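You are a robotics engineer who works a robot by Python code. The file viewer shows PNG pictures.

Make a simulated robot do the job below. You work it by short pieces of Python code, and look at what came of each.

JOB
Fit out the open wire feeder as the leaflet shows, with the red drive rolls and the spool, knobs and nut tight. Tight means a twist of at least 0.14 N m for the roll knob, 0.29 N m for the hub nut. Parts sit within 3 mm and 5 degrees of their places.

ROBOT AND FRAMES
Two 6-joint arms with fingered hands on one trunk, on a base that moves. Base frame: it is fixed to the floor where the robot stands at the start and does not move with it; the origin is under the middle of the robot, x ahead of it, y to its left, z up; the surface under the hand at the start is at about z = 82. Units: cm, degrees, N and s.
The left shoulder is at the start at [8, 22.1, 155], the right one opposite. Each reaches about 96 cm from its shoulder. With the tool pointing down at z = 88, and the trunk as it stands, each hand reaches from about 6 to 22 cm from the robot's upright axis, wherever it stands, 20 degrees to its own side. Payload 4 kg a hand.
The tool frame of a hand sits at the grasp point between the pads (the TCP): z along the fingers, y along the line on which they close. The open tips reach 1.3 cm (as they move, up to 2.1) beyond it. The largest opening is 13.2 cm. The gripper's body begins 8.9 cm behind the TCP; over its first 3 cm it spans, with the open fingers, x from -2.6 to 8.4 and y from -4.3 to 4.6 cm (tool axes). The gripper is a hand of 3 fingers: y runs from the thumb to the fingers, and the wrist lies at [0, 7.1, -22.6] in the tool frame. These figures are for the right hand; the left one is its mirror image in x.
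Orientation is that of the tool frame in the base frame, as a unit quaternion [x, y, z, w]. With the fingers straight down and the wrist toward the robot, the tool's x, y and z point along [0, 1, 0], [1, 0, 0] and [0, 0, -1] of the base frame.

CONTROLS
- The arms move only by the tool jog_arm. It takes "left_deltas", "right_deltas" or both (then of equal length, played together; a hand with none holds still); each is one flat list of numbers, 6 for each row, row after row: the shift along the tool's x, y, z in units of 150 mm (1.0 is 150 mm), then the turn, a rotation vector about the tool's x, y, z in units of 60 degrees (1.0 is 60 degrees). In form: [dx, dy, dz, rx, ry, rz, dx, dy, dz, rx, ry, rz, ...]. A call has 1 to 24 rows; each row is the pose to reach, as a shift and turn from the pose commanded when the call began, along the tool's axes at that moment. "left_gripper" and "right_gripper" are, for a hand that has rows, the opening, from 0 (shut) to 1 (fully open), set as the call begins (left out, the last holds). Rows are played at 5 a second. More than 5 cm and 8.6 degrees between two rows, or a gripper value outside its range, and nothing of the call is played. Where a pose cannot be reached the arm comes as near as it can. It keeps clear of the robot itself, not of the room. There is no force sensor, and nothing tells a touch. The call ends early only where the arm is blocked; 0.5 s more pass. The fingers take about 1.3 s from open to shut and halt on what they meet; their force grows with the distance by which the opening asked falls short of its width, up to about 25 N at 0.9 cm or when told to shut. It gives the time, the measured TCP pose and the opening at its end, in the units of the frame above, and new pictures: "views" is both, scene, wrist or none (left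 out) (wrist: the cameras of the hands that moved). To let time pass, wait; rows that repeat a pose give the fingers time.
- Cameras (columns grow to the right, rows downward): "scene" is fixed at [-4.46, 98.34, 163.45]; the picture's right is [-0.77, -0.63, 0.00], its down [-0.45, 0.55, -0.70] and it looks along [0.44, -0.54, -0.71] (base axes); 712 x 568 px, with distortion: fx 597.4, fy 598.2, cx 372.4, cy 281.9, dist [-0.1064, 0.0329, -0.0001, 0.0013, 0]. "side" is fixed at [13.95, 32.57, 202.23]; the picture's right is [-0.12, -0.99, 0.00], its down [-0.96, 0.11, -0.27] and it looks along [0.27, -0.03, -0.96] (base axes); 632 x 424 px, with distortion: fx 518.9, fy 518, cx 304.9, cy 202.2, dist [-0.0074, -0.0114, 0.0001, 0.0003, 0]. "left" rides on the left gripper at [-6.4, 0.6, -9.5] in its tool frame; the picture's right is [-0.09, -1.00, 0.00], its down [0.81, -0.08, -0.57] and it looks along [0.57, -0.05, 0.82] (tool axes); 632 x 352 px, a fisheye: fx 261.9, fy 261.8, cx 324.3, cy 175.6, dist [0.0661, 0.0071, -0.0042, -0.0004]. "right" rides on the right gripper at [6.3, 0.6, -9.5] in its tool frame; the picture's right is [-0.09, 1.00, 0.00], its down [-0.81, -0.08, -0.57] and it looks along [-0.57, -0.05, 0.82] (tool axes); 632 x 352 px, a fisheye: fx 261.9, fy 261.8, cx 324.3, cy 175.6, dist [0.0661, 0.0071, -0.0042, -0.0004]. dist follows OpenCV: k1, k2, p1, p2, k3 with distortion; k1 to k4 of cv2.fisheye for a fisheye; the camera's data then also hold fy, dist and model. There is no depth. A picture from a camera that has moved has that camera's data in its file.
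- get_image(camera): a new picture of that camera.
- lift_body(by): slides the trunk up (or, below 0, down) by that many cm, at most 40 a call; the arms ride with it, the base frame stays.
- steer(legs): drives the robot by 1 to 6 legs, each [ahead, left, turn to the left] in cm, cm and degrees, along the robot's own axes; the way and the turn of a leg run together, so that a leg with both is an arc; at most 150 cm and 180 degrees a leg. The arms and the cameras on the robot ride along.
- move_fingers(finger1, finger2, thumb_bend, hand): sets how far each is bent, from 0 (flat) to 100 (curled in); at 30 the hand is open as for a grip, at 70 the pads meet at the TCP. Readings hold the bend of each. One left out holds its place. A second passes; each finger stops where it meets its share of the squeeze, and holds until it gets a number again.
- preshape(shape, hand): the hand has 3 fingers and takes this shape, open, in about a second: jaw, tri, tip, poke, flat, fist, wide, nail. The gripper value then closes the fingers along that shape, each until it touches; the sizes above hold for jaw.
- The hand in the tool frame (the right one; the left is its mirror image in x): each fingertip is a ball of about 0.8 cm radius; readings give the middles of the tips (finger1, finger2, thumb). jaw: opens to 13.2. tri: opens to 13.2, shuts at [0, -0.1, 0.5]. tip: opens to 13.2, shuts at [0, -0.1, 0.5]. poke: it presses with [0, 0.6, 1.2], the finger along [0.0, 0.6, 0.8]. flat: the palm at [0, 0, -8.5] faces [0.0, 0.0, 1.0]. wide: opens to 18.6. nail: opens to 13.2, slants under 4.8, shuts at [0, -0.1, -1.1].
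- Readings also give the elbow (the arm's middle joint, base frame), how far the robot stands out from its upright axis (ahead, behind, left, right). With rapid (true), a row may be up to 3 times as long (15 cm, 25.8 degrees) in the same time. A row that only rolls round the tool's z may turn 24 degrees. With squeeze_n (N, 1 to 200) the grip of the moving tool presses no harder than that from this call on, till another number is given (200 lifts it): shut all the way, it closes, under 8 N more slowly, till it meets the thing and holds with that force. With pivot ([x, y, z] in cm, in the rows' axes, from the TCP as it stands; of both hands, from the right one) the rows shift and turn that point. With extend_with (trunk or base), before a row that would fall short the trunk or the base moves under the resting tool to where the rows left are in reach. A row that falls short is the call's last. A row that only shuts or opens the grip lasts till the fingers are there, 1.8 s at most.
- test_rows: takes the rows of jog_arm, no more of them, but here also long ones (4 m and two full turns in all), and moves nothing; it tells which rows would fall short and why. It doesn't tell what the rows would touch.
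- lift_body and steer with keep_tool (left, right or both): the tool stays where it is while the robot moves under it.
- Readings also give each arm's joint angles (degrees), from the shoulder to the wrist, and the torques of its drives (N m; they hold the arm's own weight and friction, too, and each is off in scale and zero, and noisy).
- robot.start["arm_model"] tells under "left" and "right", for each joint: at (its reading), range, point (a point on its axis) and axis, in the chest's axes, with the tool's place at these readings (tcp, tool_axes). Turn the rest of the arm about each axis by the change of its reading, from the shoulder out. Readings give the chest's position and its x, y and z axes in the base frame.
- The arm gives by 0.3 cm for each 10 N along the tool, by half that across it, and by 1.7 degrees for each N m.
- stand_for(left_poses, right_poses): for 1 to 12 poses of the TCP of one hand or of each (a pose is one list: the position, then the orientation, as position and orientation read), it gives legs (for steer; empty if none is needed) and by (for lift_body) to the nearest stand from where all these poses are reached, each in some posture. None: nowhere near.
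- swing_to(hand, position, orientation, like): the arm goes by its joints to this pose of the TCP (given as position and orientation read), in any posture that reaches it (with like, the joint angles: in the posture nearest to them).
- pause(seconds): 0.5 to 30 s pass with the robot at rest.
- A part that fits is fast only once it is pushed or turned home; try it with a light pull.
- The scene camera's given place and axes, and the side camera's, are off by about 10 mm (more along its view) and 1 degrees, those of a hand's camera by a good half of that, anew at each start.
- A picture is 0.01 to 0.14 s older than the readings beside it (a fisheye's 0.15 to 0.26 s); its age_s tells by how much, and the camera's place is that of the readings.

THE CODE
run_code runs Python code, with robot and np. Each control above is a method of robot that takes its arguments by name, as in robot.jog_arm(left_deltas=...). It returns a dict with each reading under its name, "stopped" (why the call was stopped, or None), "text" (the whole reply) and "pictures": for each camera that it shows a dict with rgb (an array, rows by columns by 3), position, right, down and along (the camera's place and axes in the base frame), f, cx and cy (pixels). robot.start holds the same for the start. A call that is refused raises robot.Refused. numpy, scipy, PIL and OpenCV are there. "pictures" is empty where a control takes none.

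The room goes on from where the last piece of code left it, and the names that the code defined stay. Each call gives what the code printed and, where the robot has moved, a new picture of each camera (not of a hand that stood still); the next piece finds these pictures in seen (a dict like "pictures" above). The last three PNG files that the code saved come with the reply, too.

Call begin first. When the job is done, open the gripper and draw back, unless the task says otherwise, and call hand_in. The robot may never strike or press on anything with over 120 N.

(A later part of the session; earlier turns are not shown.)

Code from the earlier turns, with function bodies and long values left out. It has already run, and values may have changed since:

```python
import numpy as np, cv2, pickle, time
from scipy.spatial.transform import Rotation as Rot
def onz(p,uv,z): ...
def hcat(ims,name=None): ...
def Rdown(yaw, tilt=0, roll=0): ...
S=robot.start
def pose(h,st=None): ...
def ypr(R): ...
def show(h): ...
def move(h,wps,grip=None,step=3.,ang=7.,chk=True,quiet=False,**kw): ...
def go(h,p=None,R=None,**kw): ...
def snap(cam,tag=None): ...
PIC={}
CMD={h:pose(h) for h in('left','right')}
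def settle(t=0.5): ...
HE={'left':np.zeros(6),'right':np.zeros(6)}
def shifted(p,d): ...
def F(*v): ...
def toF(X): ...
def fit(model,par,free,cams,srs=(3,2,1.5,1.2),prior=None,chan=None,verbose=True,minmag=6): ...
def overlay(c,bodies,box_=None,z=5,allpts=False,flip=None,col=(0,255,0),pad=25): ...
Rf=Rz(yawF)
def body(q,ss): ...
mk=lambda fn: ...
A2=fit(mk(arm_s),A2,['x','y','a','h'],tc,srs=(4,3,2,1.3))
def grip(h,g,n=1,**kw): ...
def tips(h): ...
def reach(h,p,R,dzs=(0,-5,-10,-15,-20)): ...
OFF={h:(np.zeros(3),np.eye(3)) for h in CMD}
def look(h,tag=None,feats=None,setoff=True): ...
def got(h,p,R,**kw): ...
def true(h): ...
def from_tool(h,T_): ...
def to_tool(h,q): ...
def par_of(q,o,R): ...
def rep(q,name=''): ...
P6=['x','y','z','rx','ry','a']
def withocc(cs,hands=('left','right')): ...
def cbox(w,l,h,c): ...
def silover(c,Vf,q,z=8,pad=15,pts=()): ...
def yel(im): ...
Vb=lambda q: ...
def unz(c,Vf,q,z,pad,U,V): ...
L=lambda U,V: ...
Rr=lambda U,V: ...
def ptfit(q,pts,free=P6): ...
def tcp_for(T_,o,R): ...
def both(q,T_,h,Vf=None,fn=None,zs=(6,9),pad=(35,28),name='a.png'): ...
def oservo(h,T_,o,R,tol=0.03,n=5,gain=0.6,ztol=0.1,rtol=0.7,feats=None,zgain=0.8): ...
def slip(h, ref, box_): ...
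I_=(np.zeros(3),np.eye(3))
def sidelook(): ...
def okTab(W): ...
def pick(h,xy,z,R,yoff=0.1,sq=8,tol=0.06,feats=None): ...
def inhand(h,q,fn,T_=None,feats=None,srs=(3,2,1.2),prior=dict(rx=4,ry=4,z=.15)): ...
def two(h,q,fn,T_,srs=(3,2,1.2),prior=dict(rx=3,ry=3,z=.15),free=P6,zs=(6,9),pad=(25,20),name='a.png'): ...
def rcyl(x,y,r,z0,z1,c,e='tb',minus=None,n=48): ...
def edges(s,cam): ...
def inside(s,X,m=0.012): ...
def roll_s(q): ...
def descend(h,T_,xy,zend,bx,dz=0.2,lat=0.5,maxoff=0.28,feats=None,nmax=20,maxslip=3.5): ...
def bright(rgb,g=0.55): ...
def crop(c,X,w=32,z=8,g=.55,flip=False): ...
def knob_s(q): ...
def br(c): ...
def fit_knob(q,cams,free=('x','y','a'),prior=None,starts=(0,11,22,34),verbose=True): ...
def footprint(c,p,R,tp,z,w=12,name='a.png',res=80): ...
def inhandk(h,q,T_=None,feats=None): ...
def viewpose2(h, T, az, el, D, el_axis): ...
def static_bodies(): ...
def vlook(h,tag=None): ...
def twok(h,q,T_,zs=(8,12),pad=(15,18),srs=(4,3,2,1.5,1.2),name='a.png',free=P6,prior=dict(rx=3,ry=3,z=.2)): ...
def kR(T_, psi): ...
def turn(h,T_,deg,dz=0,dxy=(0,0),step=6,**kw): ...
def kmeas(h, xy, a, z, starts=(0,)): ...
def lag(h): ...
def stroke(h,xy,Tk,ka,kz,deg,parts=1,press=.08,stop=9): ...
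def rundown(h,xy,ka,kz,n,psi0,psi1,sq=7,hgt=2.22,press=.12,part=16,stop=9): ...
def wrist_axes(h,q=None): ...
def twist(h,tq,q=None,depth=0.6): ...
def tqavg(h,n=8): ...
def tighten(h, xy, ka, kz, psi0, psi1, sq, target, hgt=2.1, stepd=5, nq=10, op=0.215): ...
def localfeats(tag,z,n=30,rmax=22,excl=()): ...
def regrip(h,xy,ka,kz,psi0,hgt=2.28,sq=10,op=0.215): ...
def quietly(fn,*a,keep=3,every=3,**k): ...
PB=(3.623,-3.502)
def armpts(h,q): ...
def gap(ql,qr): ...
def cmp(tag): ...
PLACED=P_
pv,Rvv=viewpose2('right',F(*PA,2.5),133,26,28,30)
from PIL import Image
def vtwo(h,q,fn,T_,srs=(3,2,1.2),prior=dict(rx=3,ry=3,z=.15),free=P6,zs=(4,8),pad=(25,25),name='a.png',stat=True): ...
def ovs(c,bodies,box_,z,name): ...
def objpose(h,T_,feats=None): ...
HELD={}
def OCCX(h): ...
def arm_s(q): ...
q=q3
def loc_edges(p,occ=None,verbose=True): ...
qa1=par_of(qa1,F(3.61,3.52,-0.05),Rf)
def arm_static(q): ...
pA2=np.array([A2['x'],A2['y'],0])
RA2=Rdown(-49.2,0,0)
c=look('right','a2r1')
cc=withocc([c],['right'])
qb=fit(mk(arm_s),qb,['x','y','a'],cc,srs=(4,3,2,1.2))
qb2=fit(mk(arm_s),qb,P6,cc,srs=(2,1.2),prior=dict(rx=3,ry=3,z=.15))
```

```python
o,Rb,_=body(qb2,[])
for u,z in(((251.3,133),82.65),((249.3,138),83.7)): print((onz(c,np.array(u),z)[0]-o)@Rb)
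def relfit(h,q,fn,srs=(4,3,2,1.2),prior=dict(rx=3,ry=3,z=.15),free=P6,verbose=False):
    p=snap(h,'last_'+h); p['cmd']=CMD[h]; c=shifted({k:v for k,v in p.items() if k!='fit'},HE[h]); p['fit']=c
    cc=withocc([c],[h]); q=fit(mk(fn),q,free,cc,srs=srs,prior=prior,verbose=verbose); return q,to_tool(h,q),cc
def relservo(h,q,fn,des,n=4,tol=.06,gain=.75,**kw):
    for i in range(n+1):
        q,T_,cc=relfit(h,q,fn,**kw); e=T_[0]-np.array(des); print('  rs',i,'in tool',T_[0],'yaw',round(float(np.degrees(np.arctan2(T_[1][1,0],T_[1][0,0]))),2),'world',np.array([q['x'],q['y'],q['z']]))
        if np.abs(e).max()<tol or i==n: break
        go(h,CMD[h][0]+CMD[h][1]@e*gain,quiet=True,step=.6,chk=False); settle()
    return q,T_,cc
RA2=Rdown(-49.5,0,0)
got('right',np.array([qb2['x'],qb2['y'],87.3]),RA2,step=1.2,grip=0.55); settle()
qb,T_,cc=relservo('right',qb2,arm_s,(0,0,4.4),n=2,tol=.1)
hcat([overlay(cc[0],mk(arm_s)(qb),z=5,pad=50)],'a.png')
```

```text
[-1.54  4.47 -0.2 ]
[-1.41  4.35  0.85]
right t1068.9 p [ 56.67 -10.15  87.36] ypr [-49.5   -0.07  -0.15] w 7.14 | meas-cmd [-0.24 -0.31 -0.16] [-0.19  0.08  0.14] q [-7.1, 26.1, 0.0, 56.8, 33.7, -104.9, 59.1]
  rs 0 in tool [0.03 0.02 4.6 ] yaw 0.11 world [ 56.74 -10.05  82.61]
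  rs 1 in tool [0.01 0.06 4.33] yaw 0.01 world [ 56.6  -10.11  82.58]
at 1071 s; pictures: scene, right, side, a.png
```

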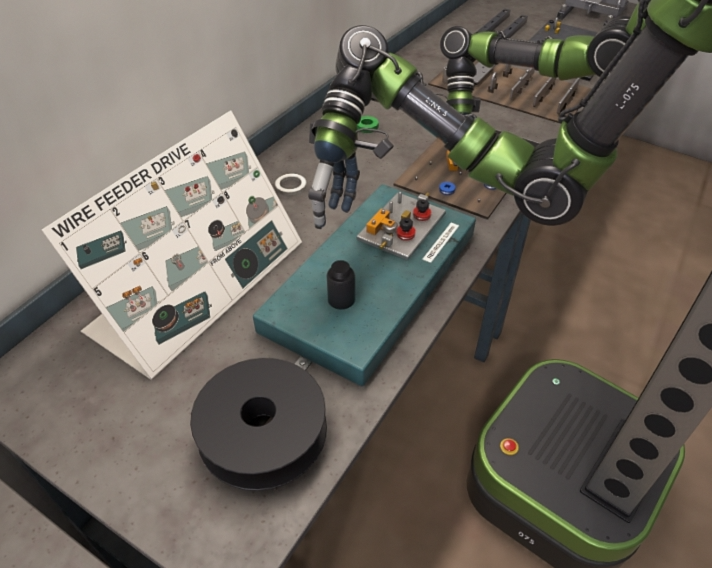

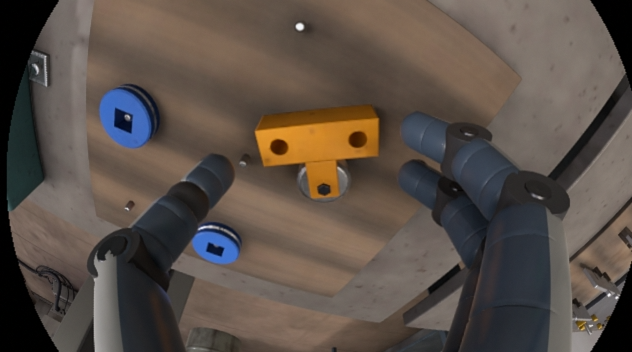

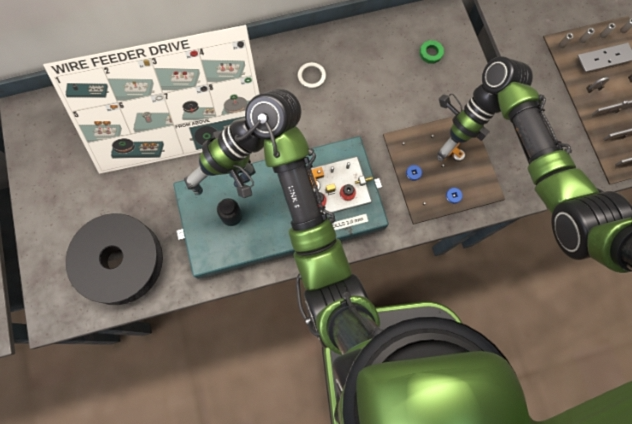

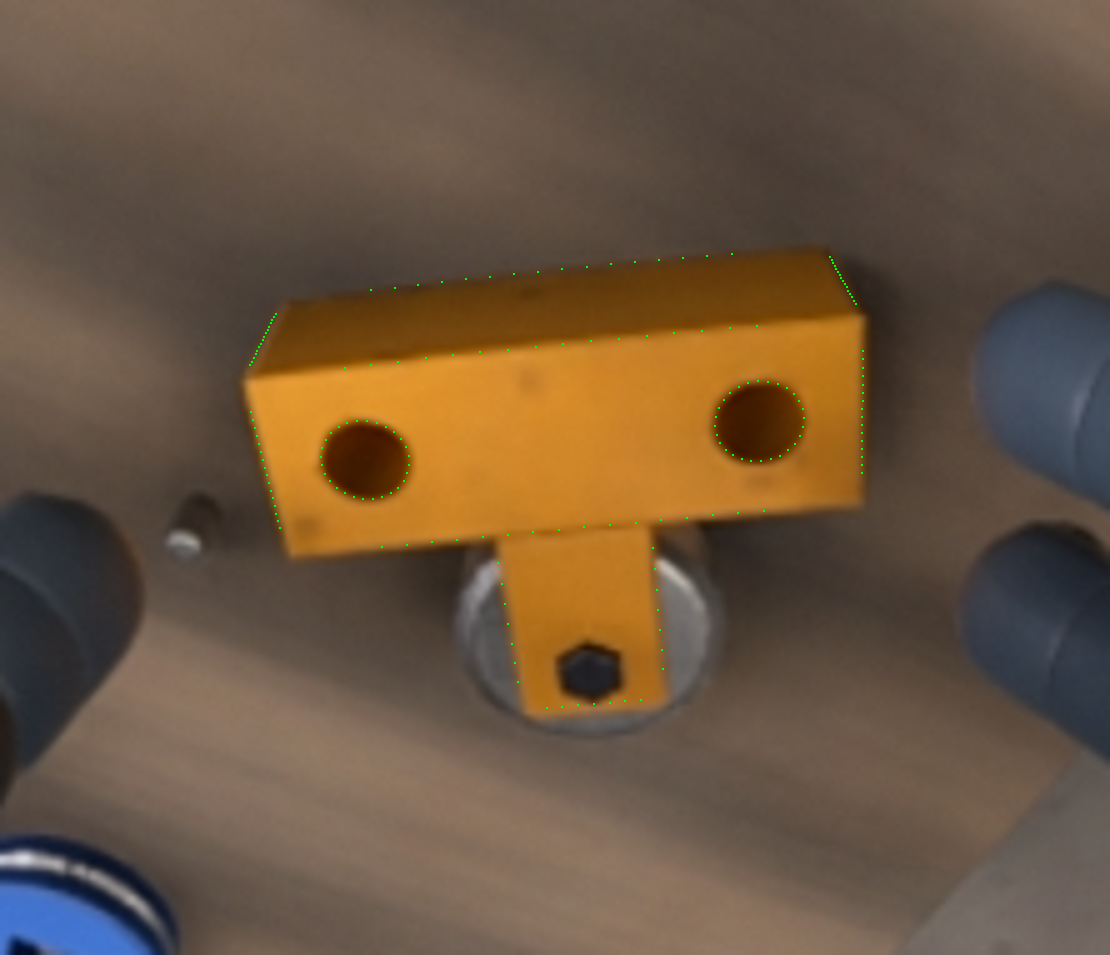

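```python
go('right',CMD['right'][0]+[0,0,-1.7],step=.7,quiet=True); settle()
qb,T_,cc=relservo('right',qb,arm_s,(0,0,2.1),n=4,tol=.07)
grip('right',0.0,n=1,squeeze_n=12); settle(1.0); tips('right')
qb,T_,cc=relfit('right',qb,arm_s,verbose=True); print(T_)
go('right',CMD['right'][0]+[0,0,3.0],step=.7); settle()
qb=par_of(qb,*(lambda t:(t[0]+t[1]@T_[0],t[1]@T_[1]))(pose('right')))
qb,TB,cc=relfit('right',qb,arm_s,verbose=True); print(TB); tips('right')
hcat([overlay(cc[0],mk(arm_s)(qb),z=5,pad=50)],'a.png')
```

```text
rs 0 in tool [0.03 0.04 2.64] yaw -0.0 world [ 56.75 -10.13  82.74]
  rs 1 in tool [0.03 0.02 2.33] yaw 0.02 world [ 56.84 -10.17  82.84]
  rs 2 in tool [-0.12 -0.03  2.12] yaw 0.06 world [ 56.77 -10.25  82.75]
  rs 3 in tool [ 0.01 -0.02  2.07] yaw 0.06 world [ 56.67 -10.19  82.72]
right jaw w 5.29 bend [54.0, 54.0, 54.0] tips [[1.24, 3.53, 0.53], [-1.21, 3.56, 0.58], [-0.01, -3.55, 0.39]]
fit n 161 med 0.18 x=56.745(0.010) y=-10.227(0.006) z=82.743(0.011) rx=0.451(0.378) ry=0.036(0.217) a=40.915(0.202)
(array([ 0.02, -0.  ,  2.05]), array([[ 1.  , -0.01, -0.  ],
       [-0.01, -1.  ,  0.01],
       [-0.  , -0.01, -1.  ]]))
right t1079.0 p [ 56.73 -10.19  87.92] ypr [-49.5   -0.03  -0.25] w 5.29 | meas-cmd [-0.18 -0.3  -0.15] [-0.23  0.18  0.14] q [-7.0, 26.1, 0.0, 57.8, 33.8, -105.7, 59.5]
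fit n 161 med 0.19 x=56.786(0.010) y=-10.191(0.007) z=85.810(0.012) rx=0.974(0.370) ry=0.264(0.245) a=40.799(0.202)
(array([ 0.01, -0.01,  2.05]), array([[ 1.  , -0.01, -0.  ],
       [-0.01, -1.  ,  0.02],
       [-0.  , -0.02, -1.  ]]))
right jaw w 5.29 bend [54.0, 54.0, 54.0] tips [[1.24, 3.53, 0.53], [-1.21, 3.56, 0.58], [-0.01, -3.55, 0.39]]
at 1080 s; pictures: scene, right, side, a.png
```

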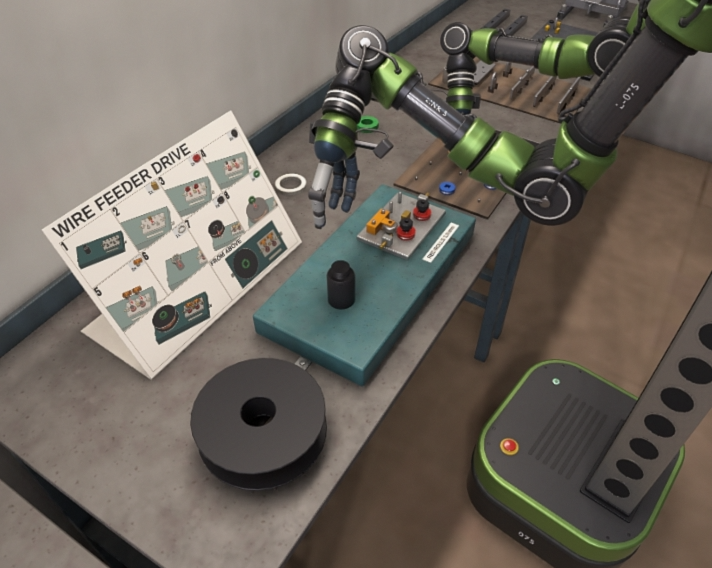

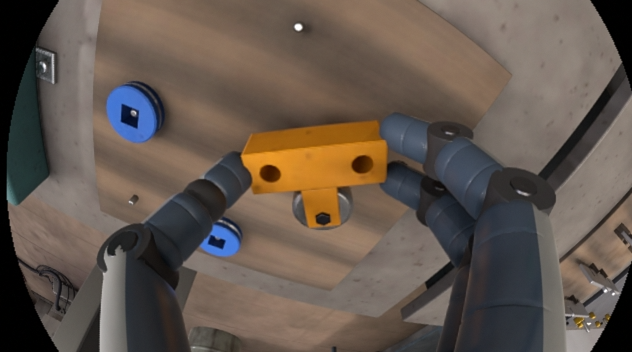

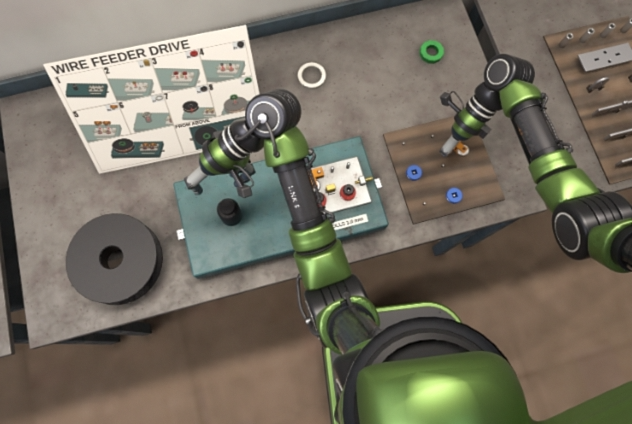

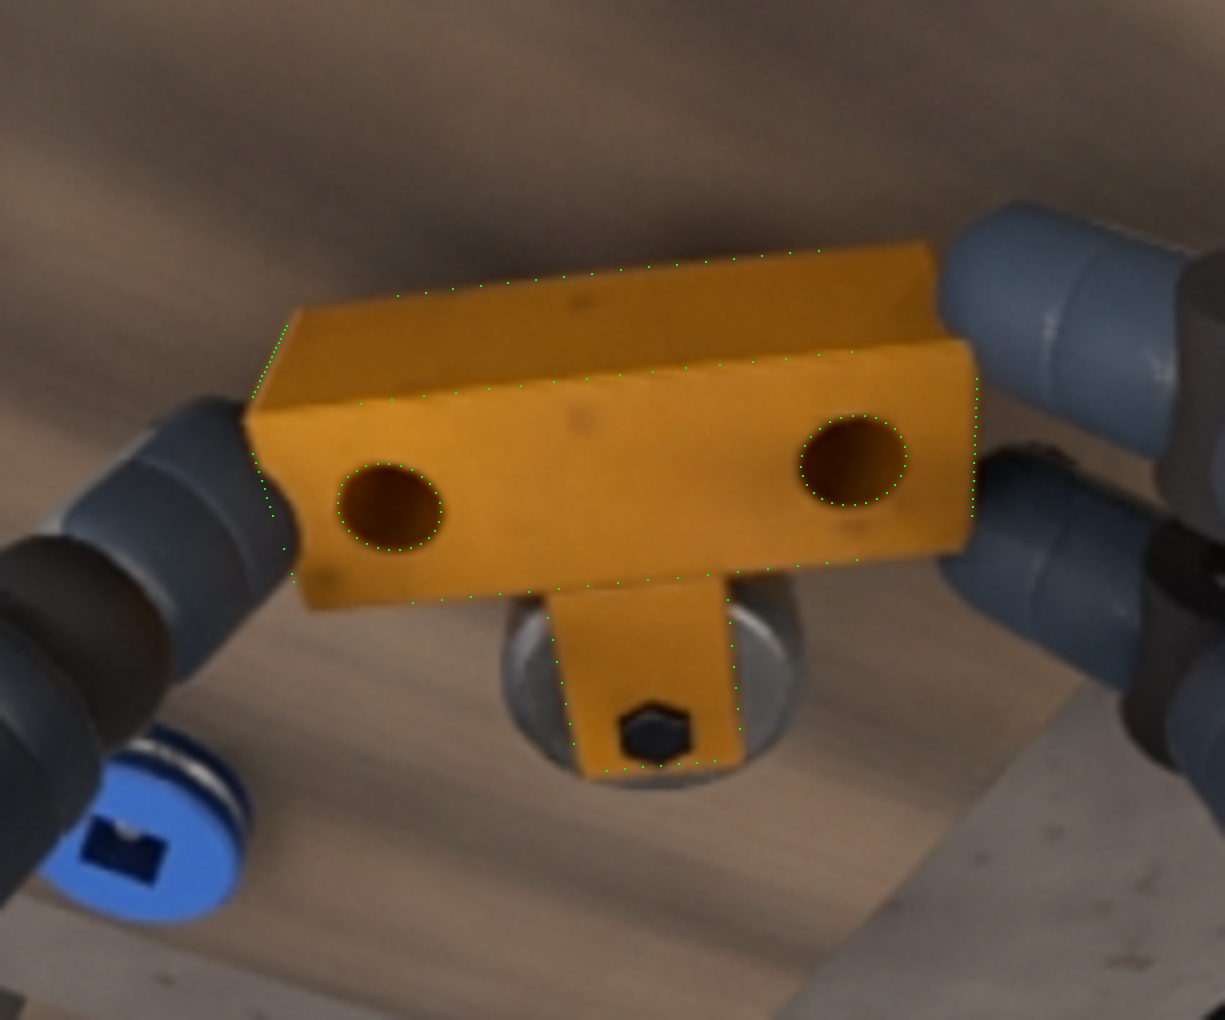

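```python
HELD['right']=TB
pt,Rt=tcp_for(TB,F(PB[0],PB[1],5.5),Rf); print(pt,ypr(Rt))
move('right',[([56.8,-10,92],Rdown(-58,0,0)),([56,-6,97],Rdown(-75,0,0)),(pt-OFF['right'][0]+[0,0,1],Rt)],step=2.2); settle()
print(gap(S['left_joints'],S['right_joints']) if 'left_joints' in S else [k for k in S if 'left' in k])
try: c=look('right')
except Exception as e: print('loc fail',e)
c=vlook('right'); print(true('right')[0],ypr(true('right')[1]))
cc=withocc([c],['right']); qb=par_of(qb,*from_tool('right',TB)); qb=fit(mk(arm_s),qb,P6,cc,srs=(3,2,1.2),prior=dict(rx=3,ry=3,z=.15)); rep(qb); print(to_tool('right',qb))
hcat([overlay(cc[0],mk(arm_s)(qb)+static_bodies(),box_=(180,40,460,300),z=4,flip=False)],'a.png')
```

```text
[52.88 18.15 95.64] [-81.8   -0.99  -0.04]
right t1083.5 p [52.79 18.2  96.96] ypr [-81.96  -1.01  -0.3 ] w 5.3 | meas-cmd [-0.18 -0.2   0.1 ] [-0.06  0.25 -0.17] q [-36.3, 30.2, 0.0, 66.6, 34.6, -78.3, 116.7]
['left_position', 'left_orientation', 'left_gripper_width', 'left_shape', 'left_bend', 'left_fingertips', 'left_joint angles', 'left_joint torques', 'left_elbow', 'trunk travel left (down, up)', "left joints allow a turn about the tool's z of"]
loc n 12 med 0.10 corr [ 0.05  0.07 -0.01 -0.1  -0.03 -0.09]
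  true tcp [52.87 18.21 96.84] [-81.9   -1.06  -0.21] true-cmd [-0.1  -0.2  -0.02]
fit n 412 med 0.26 d0=0.038(0.014) d1=-0.029(0.015) d2=-0.067(0.017) d3=0.193(0.104) d4=0.118(0.099) d5=-0.325(0.057)
[52.86 18.11 96.78] [-82.13  -0.74  -0.32]
fit n 157 med 0.17 x=52.847(0.011) y=18.062(0.009) z=94.668(0.013) rx=-0.691(0.365) ry=0.186(0.286) a=8.940(0.213)
 in F: pos [ 3.57 -3.56  6.58] rx,ry,yaw [-0.69  0.19  0.4 ]
(array([-0.01,  0.02,  2.11]), array([[ 1.  , -0.02, -0.  ],
       [-0.02, -1.  ,  0.  ],
       [-0.  , -0.  , -1.  ]]))
at 1084 s; pictures: scene, right, side, a.png
```

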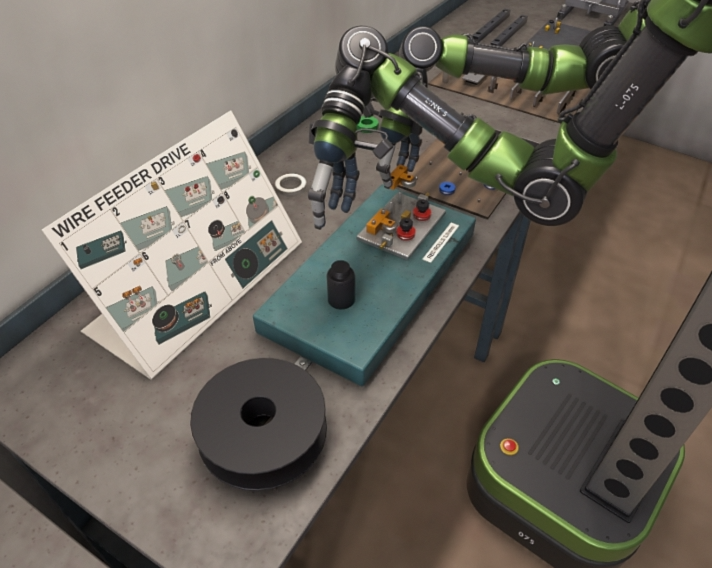

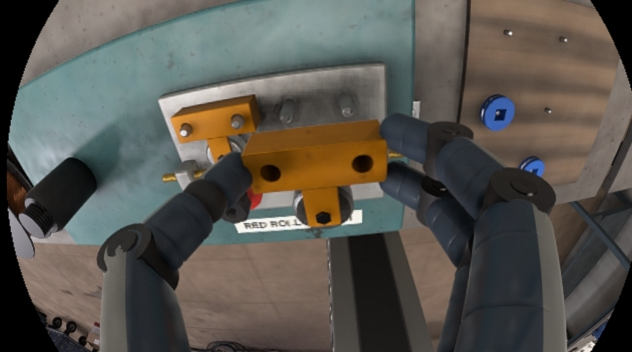

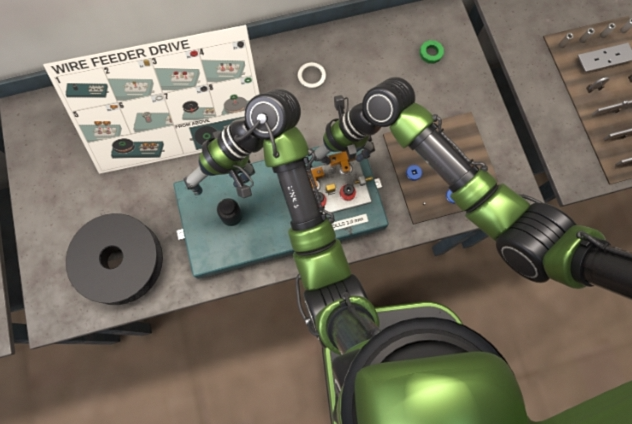

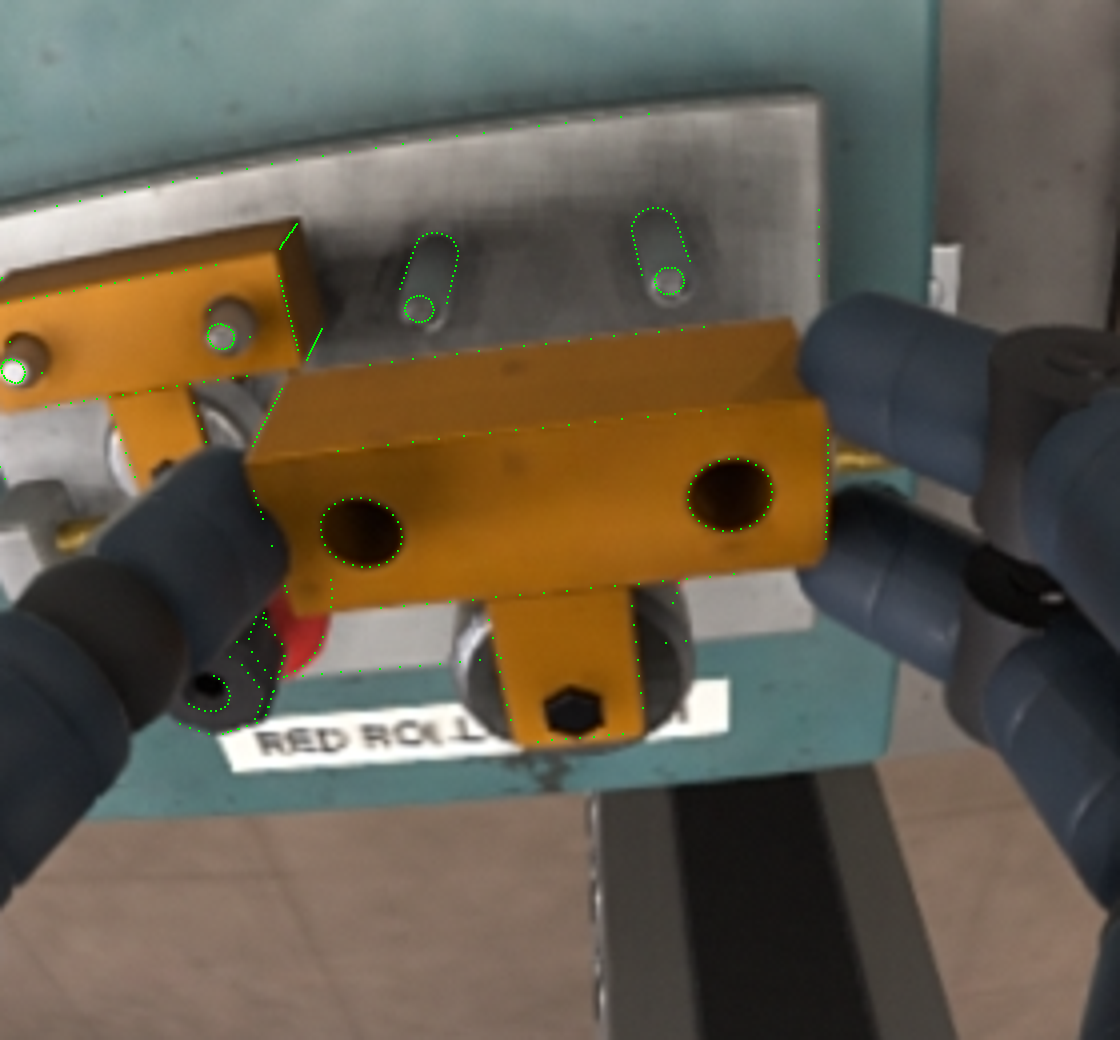

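```python
TB=(np.array([0.0,0.0,2.07]),Rot.from_euler('xyz',[0,0,0]).as_matrix()@to_tool('right',qb)[1]); HELD['right']=TB
def both(h,q,fn,T_,box_=(180,40,460,300),z=4,name='a.png'):
    try:
        c=look(h,setoff=False); a,b=from_tool(h,T_); rep(par_of(q,a,b),'features')
    except Exception as e: print('loc fail',e); c=None
    a,b,c2=objpose(h,T_,'edges'); rep(par_of(q,a,b),'edges   ')
    cc=withocc([c2],[h]); q2=fit(mk(fn),par_of(q,a,b),P6,cc,srs=(3,2,1.2),prior=dict(rx=3,ry=3,z=.15)); rep(q2,'refit   ')
    hcat([overlay(cc[0],mk(fn)(q2)+static_bodies(),box_=box_,z=z,flip=False)],name); return q2
oservo('right',TB,F(PB[0],PB[1],3.5),Rf,tol=0.1,n=2,ztol=.2,gain=.8,feats='edges')
q2=both('right',qb,arm_s,TB,box_=(190,60,420,200),z=6)
```

```text
os 0 err(F) [ 0.06  0.04 -3.12] [ 0.68 -0.07 -0.4 ]
  os 1 err(F) [-0.04 -0.02 -0.44] [ 0.46 -0.2  -0.34]
  os 2 err(F) [-0.06  0.02 -0.02] [ 0.46 -0.06 -0.38]
loc n 17 med 0.07 corr [ 0.03  0.06 -0.   -0.05  0.02 -0.06]
  true tcp [53.01 18.19 93.76] [-81.9   -0.82   0.04] true-cmd [ 0.02 -0.21 -0.25]
features in F: pos [ 3.75 -3.49  3.6 ] rx,ry,yaw [-0.78 -0.17  0.63]
edges    in F: pos [ 3.68 -3.52  3.52] rx,ry,yaw [-0.46  0.04  0.38]
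fit n 158 med 0.15 x=53.026(0.009) y=18.122(0.007) z=91.605(0.012) rx=0.043(0.343) ry=-1.647(0.222) a=8.585(0.212)
refit    in F: pos [ 3.75 -3.53  3.52] rx,ry,yaw [ 0.04 -1.65  0.04]
at 1087 s; pictures: scene, right, side, a.png
```

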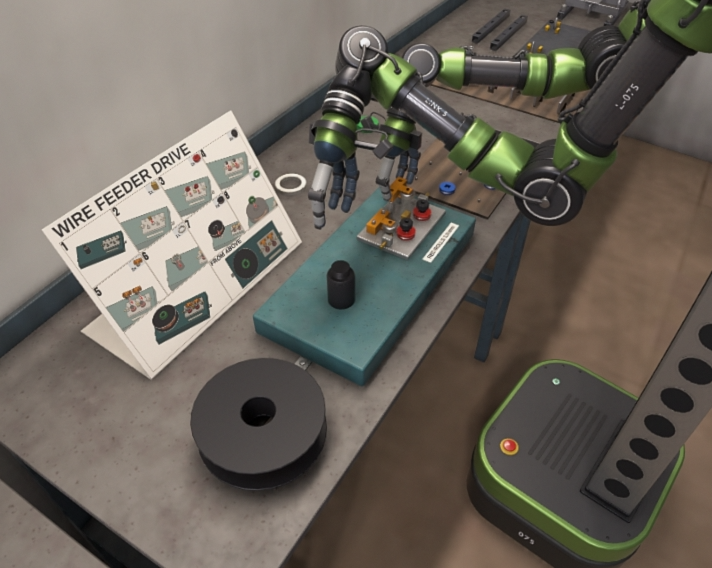

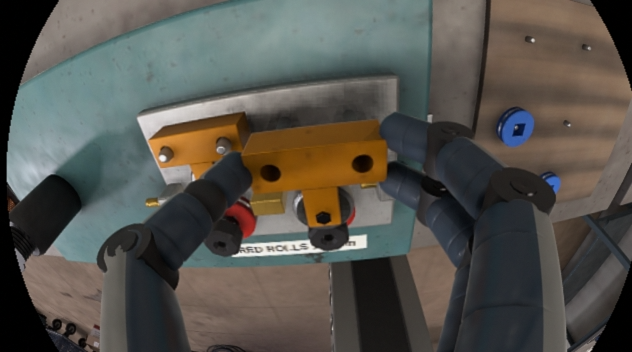

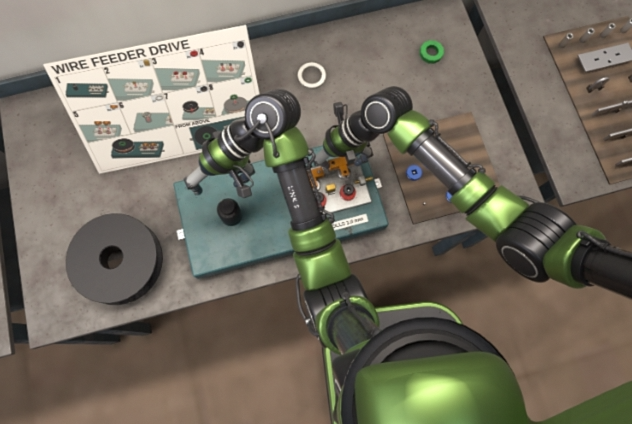

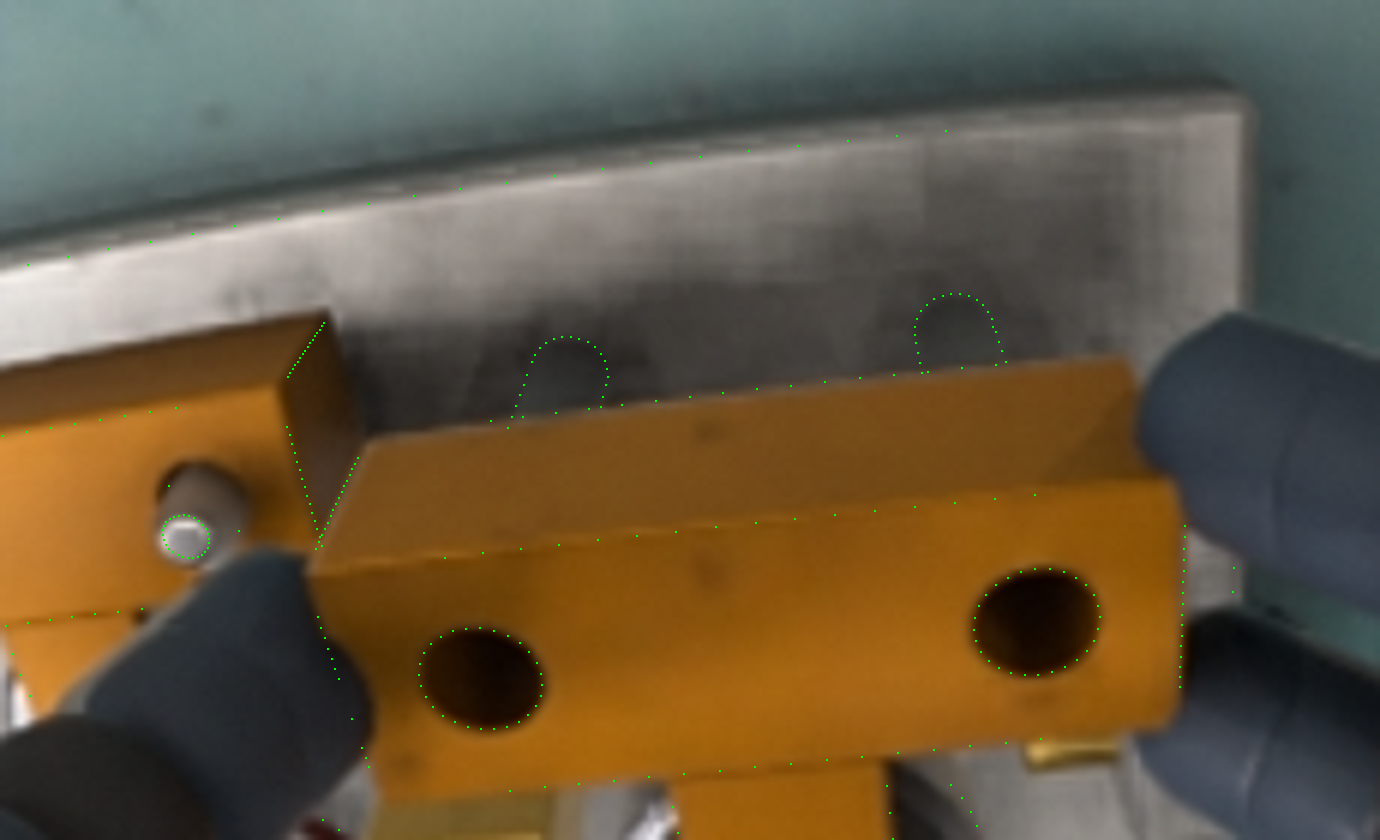

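```python
oservo('right',TB,F(PB[0]+.01,PB[1]+.01,2.9),Rf,tol=0.04,n=4,ztol=.12,rtol=3)
descend('right',TB,(PB[0]+.01,PB[1]+.01),1.75,(260,130,380,190),dz=0.2,maxoff=0.2,maxslip=2.5)
q2=both('right',qb,arm_s,TB,box_=(190,60,420,200),z=6)
```

```text
os 0 err(F) [-0.12 -0.   -0.71] [ 0.77  0.17 -0.63]
  os 1 err(F) [ 0.03 -0.08 -0.05] [ 0.78  0.24 -0.59]
  os 2 err(F) [-0.08 -0.02 -0.01] [ 0.72  0.17 -0.59]
  os 3 err(F) [-0.02  0.02 -0.1 ] [ 0.72  0.27 -0.55]
 z [-0.05 -0.04  2.74] give -0.06 slip (-1.25, 0.25, 0.98) tq 18.81 7.52
 z [-0.01  0.01  2.58] give -0.02 slip (-1.25, 0.25, 0.97) tq 19.29 7.64
 z [ 0.   -0.03  2.34] give -0.06 slip (-1.5, 0.25, 0.97) tq 19.74 8.07
 z [-0.06  0.02  2.13] give -0.07 slip (-1.25, 0.25, 0.95) tq 19.2 7.29
 z [-0.08 -0.11  1.9 ] give -0.10 slip (-1.5, 0.0, 0.93) tq 19.76 7.75
 z [-0.07 -0.01  1.77] give -0.03 slip (-1.5, 0.0, 0.93) tq 19.29 7.49
 z [0.01 0.02 1.57] give -0.03 slip (-1.0, 0.0, 0.93) tq 20.34 8.56
reached
loc n 18 med 0.14 corr [ 0.08  0.01  0.04 -0.02  0.01  0.05]
  true tcp [52.9  18.18 91.73] [-81.99  -0.81   0.03] true-cmd [-0.11 -0.25 -0.26]
features in F: pos [ 3.64 -3.48  1.58] rx,ry,yaw [-0.77 -0.16  0.54]
edges    in F: pos [ 3.56 -3.47  1.47] rx,ry,yaw [-0.65  0.44  0.38]
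fit n 161 med 0.22 x=52.845(0.013) y=18.179(0.010) z=89.542(0.015) rx=-0.380(0.426) ry=0.065(0.361) a=8.560(0.241)
refit    in F: pos [ 3.58 -3.44  1.45] rx,ry,yaw [-0.38  0.07  0.02]
at 1098 s; pictures: scene, right, side, a.png
```

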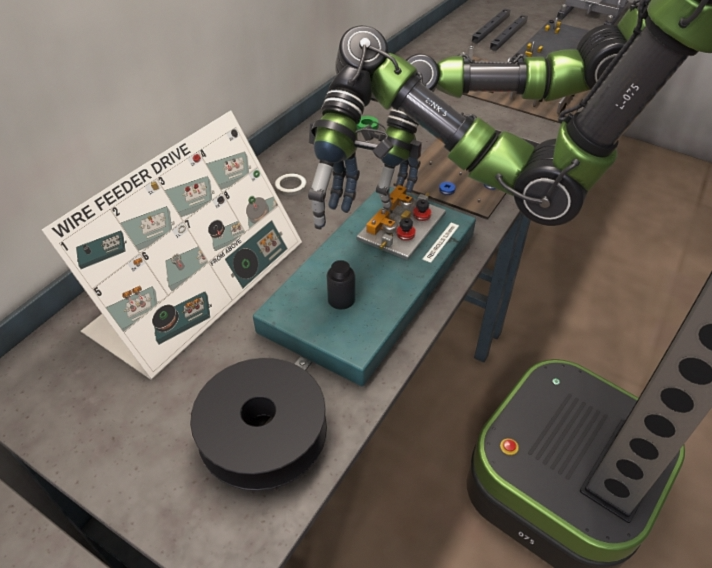

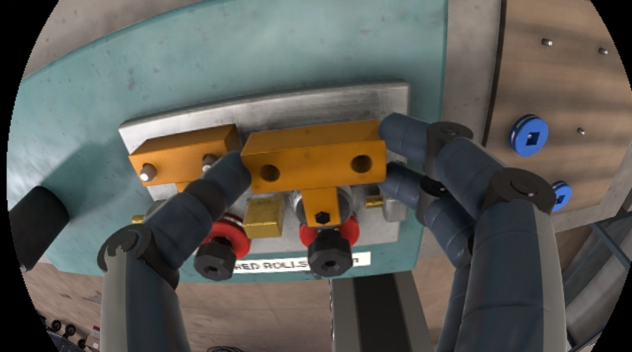

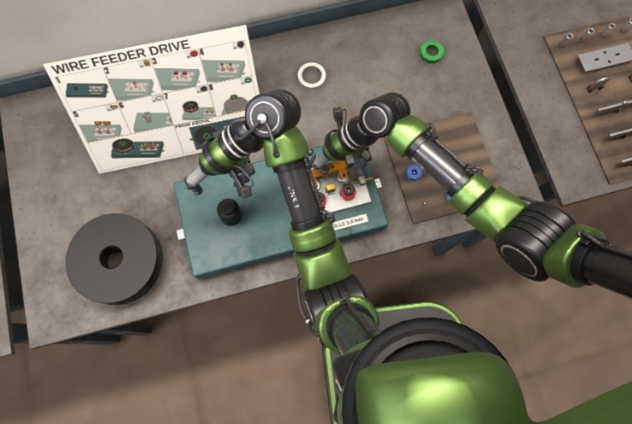

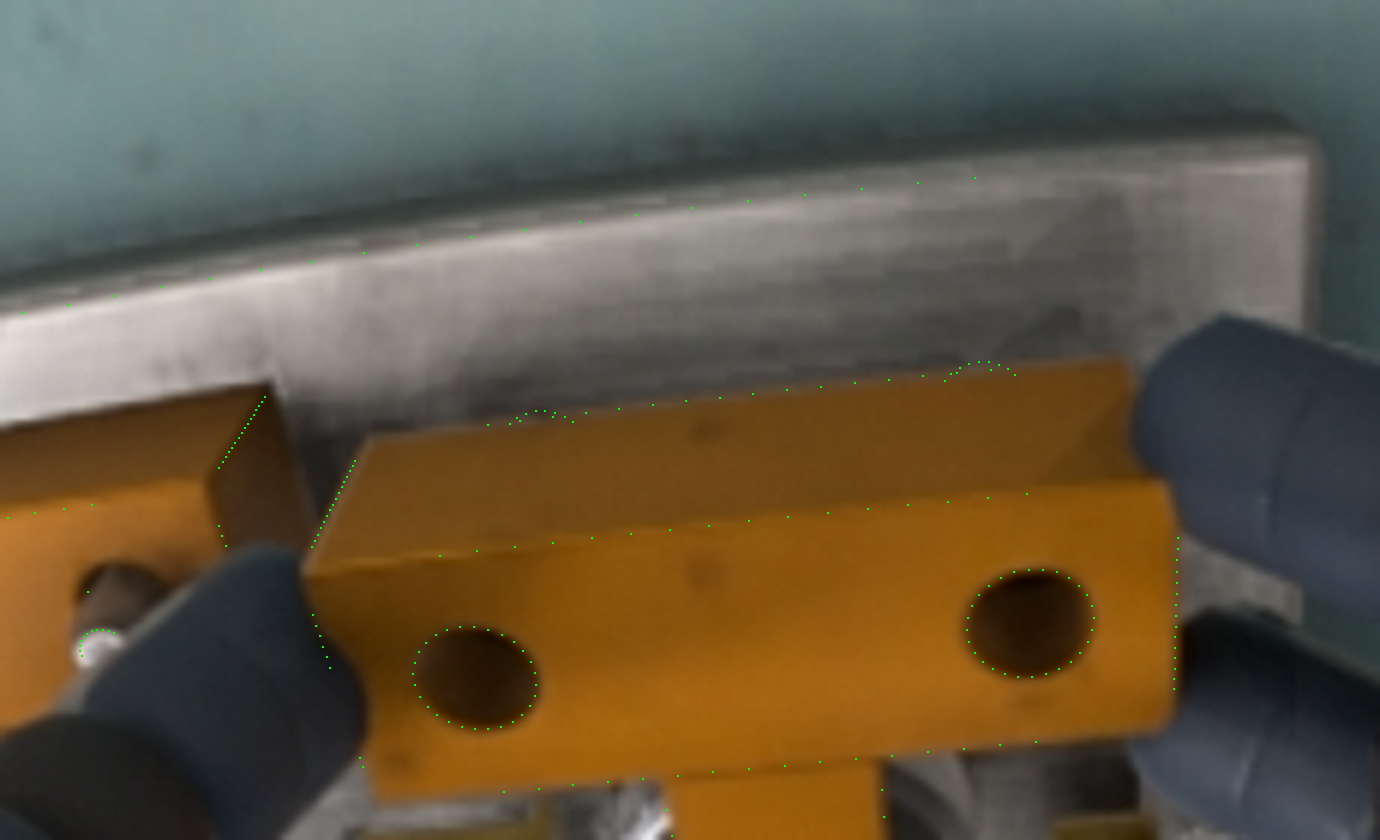

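```python
descend('right',TB,(PB[0]+.01,PB[1]+.01),1.3,(260,130,380,190),dz=0.15,maxoff=0.12,maxslip=1.5,lat=.3,nmax=3)
grip('right',0.445,n=1); settle(1.0); tips('right'); HELD.pop('right')
go('right',CMD['right'][0]+[0,0,3.0],step=.8); settle()
c=look('right'); cc=withocc([c],['right'])
qb0=par_of(qb,F(PB[0],PB[1],0),Rf)
hcat([overlay(cc[0],mk(arm_s)(qb0)+static_bodies(),box_=(160,60,420,260),z=5,flip=False)],'a.png')
```

```text
z [0.04 0.01 1.43] give 0.00 slip (-0.25, 0.25, 0.99) tq 21.01 7.57
 z [0.05 0.   1.31] give 0.03 slip (-0.25, 0.25, 0.98) tq 19.61 8.15
 z [0.04 0.01 1.14] give 0.02 slip (-0.25, 0.5, 0.98) tq 20.51 7.92
reached
right jaw w 5.7 bend [52.0, 53.0, 53.0] tips [[1.22, 3.74, 0.45], [-1.17, 3.7, 0.47], [0.0, -3.75, 0.44]]
right t1105.2 p [52.91 18.3  94.32] ypr [-81.97  -0.69   0.07] w 5.94 | meas-cmd [-0.07 -0.12 -0.23] [-0.23 -0.09  0.15] q [-36.3, 30.1, 0.0, 62.4, 35.3, -74.4, 113.9]
loc n 17 med 0.12 corr [ 0.05 -0.01  0.02 -0.    0.02 -0.01]
  true tcp [52.93 18.24 94.33] [-81.98  -0.77   0.08] true-cmd [-0.05 -0.17 -0.22]
at 1106 s; pictures: scene, right, side, a.png
```

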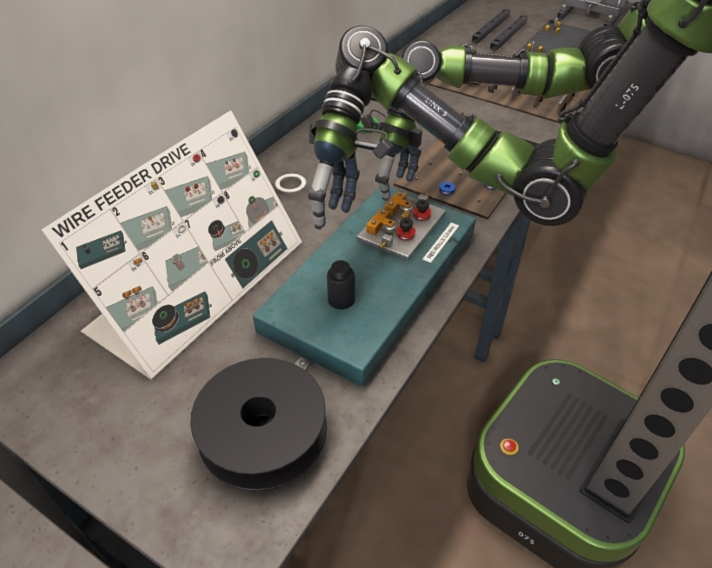

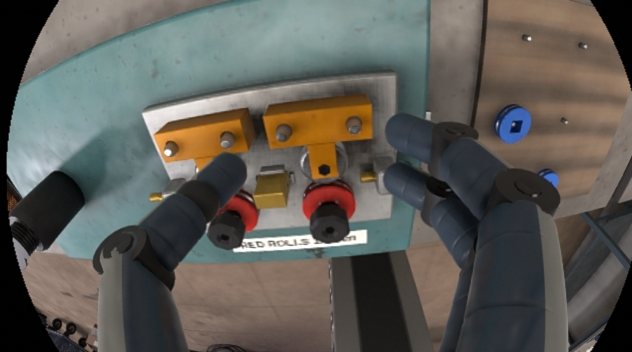

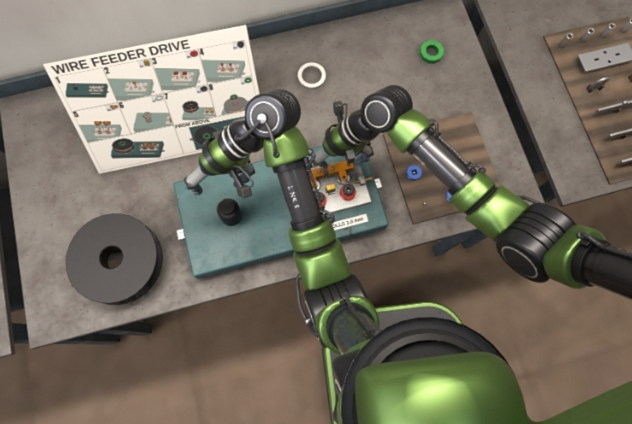

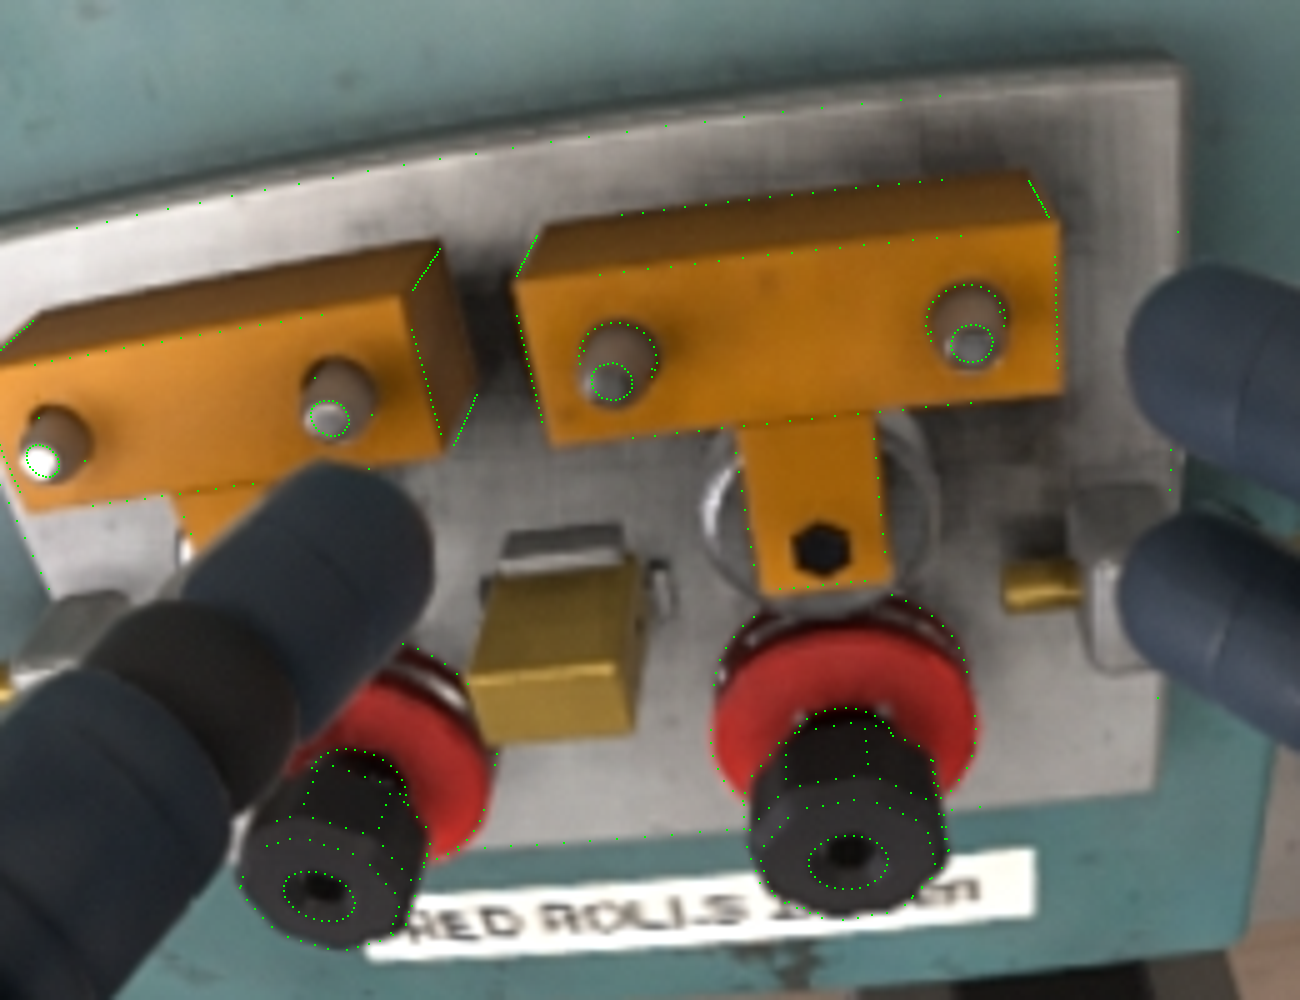

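```python
qb1=fit(mk(arm_s),qb0,P6,cc,srs=(2,1.2),prior=dict(rx=3,ry=3,z=.15)); rep(qb1)
PLACED.append(body(qb0,arm_static(qb0)))
move('left',[([42,58,106],Rdown(-60,16,0))]); settle(); snap('left','hubL2')
Rp=Rdown(-81.5,0,0)
grip('right',0.0,n=1,squeeze_n=5); settle(1.0); tips('right')
def press(h,xy,ztop,R,feats=None,force=0.25):
    p=F(xy[0],xy[1],ztop+1.65+0.6)
    got(h,p+[0,0,1.5],R,step=1.5,quiet=True); settle()
    oservo(h,I_,p,R,tol=.12,n=2,ztol=.15,gain=.8,rtol=3,feats=feats)
    a,b,c=objpose(h,I_,feats); z0=OFF[h][0][2]
    for i in range(8):
        go(h,CMD[h][0]+[0,0,-.2],quiet=True,chk=False); settle(); a,b,c=objpose(h,I_,feats); give=OFF[h][0][2]-z0
        print('  tcp over top %.2f give %.2f'%(toF(a)[2]-ztop,give),S[h+'_joint torques'][1],S[h+'_joint torques'][3],S[h+'_fingertips'][2])
        if give>force: break
    snap(h,'pressed')
    go(h,CMD[h][0]+[0,0,3.2],step=1,quiet=True); settle()
press('right',PB,1.95,Rp)
Image.fromarray(np.asarray(PIC['pressed']['rgb'])).resize((1264,704),Image.LANCZOS).save('a.png')
```

```text
fit n 182 med 0.20 x=52.943(0.013) y=18.086(0.013) z=88.110(0.021) rx=-0.470(0.566) ry=0.616(0.291) a=8.784(0.212)
 in F: pos [ 3.67 -3.55  0.02] rx,ry,yaw [-0.47  0.62  0.24]
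left t1107.2 p [ 41.87  58.44 106.14] ypr [-60.07  15.87  -0.16] w 6.06 | meas-cmd [-0.13  0.44  0.14] [-0.19  0.07 -0.03] q [31.9, 16.8, 0.0, 97.9, -57.7, -102.0, -111.7]
right jaw w 0.0 bend [71.0, 72.0, 70.0] tips [[1.22, 0.54, 0.44], [-1.16, 0.38, 0.48], [-0.03, -0.47, 0.26]]
  os 0 err(F) [ 0.05 -0.03 -1.48] [-0.25 -0.08  0.45]
  os 1 err(F) [-0.04  0.02 -0.22] [-0.25 -0.13  0.37]
  os 2 err(F) [ 0.06  0.07 -0.03] [-0.26 -0.11  0.43]
  tcp over top 2.08 give -0.01 18.83 7.34 [-0.03, -0.47, 0.26]
  tcp over top 2.00 give 0.11 18.74 7.05 [-0.03, -0.47, 0.26]
  tcp over top 1.68 give -0.00 18.18 7.11 [-0.03, -0.47, 0.26]
  tcp over top 1.49 give 0.00 18.97 7.78 [-0.03, -0.47, 0.26]
  tcp over top 1.47 give 0.19 18.22 6.54 [-0.03, -0.47, 0.26]
  tcp over top 1.45 give 0.37 16.42 5.84 [-0.03, -0.47, 0.26]
at 1124 s; pictures: scene, right, left, side, a.png
```

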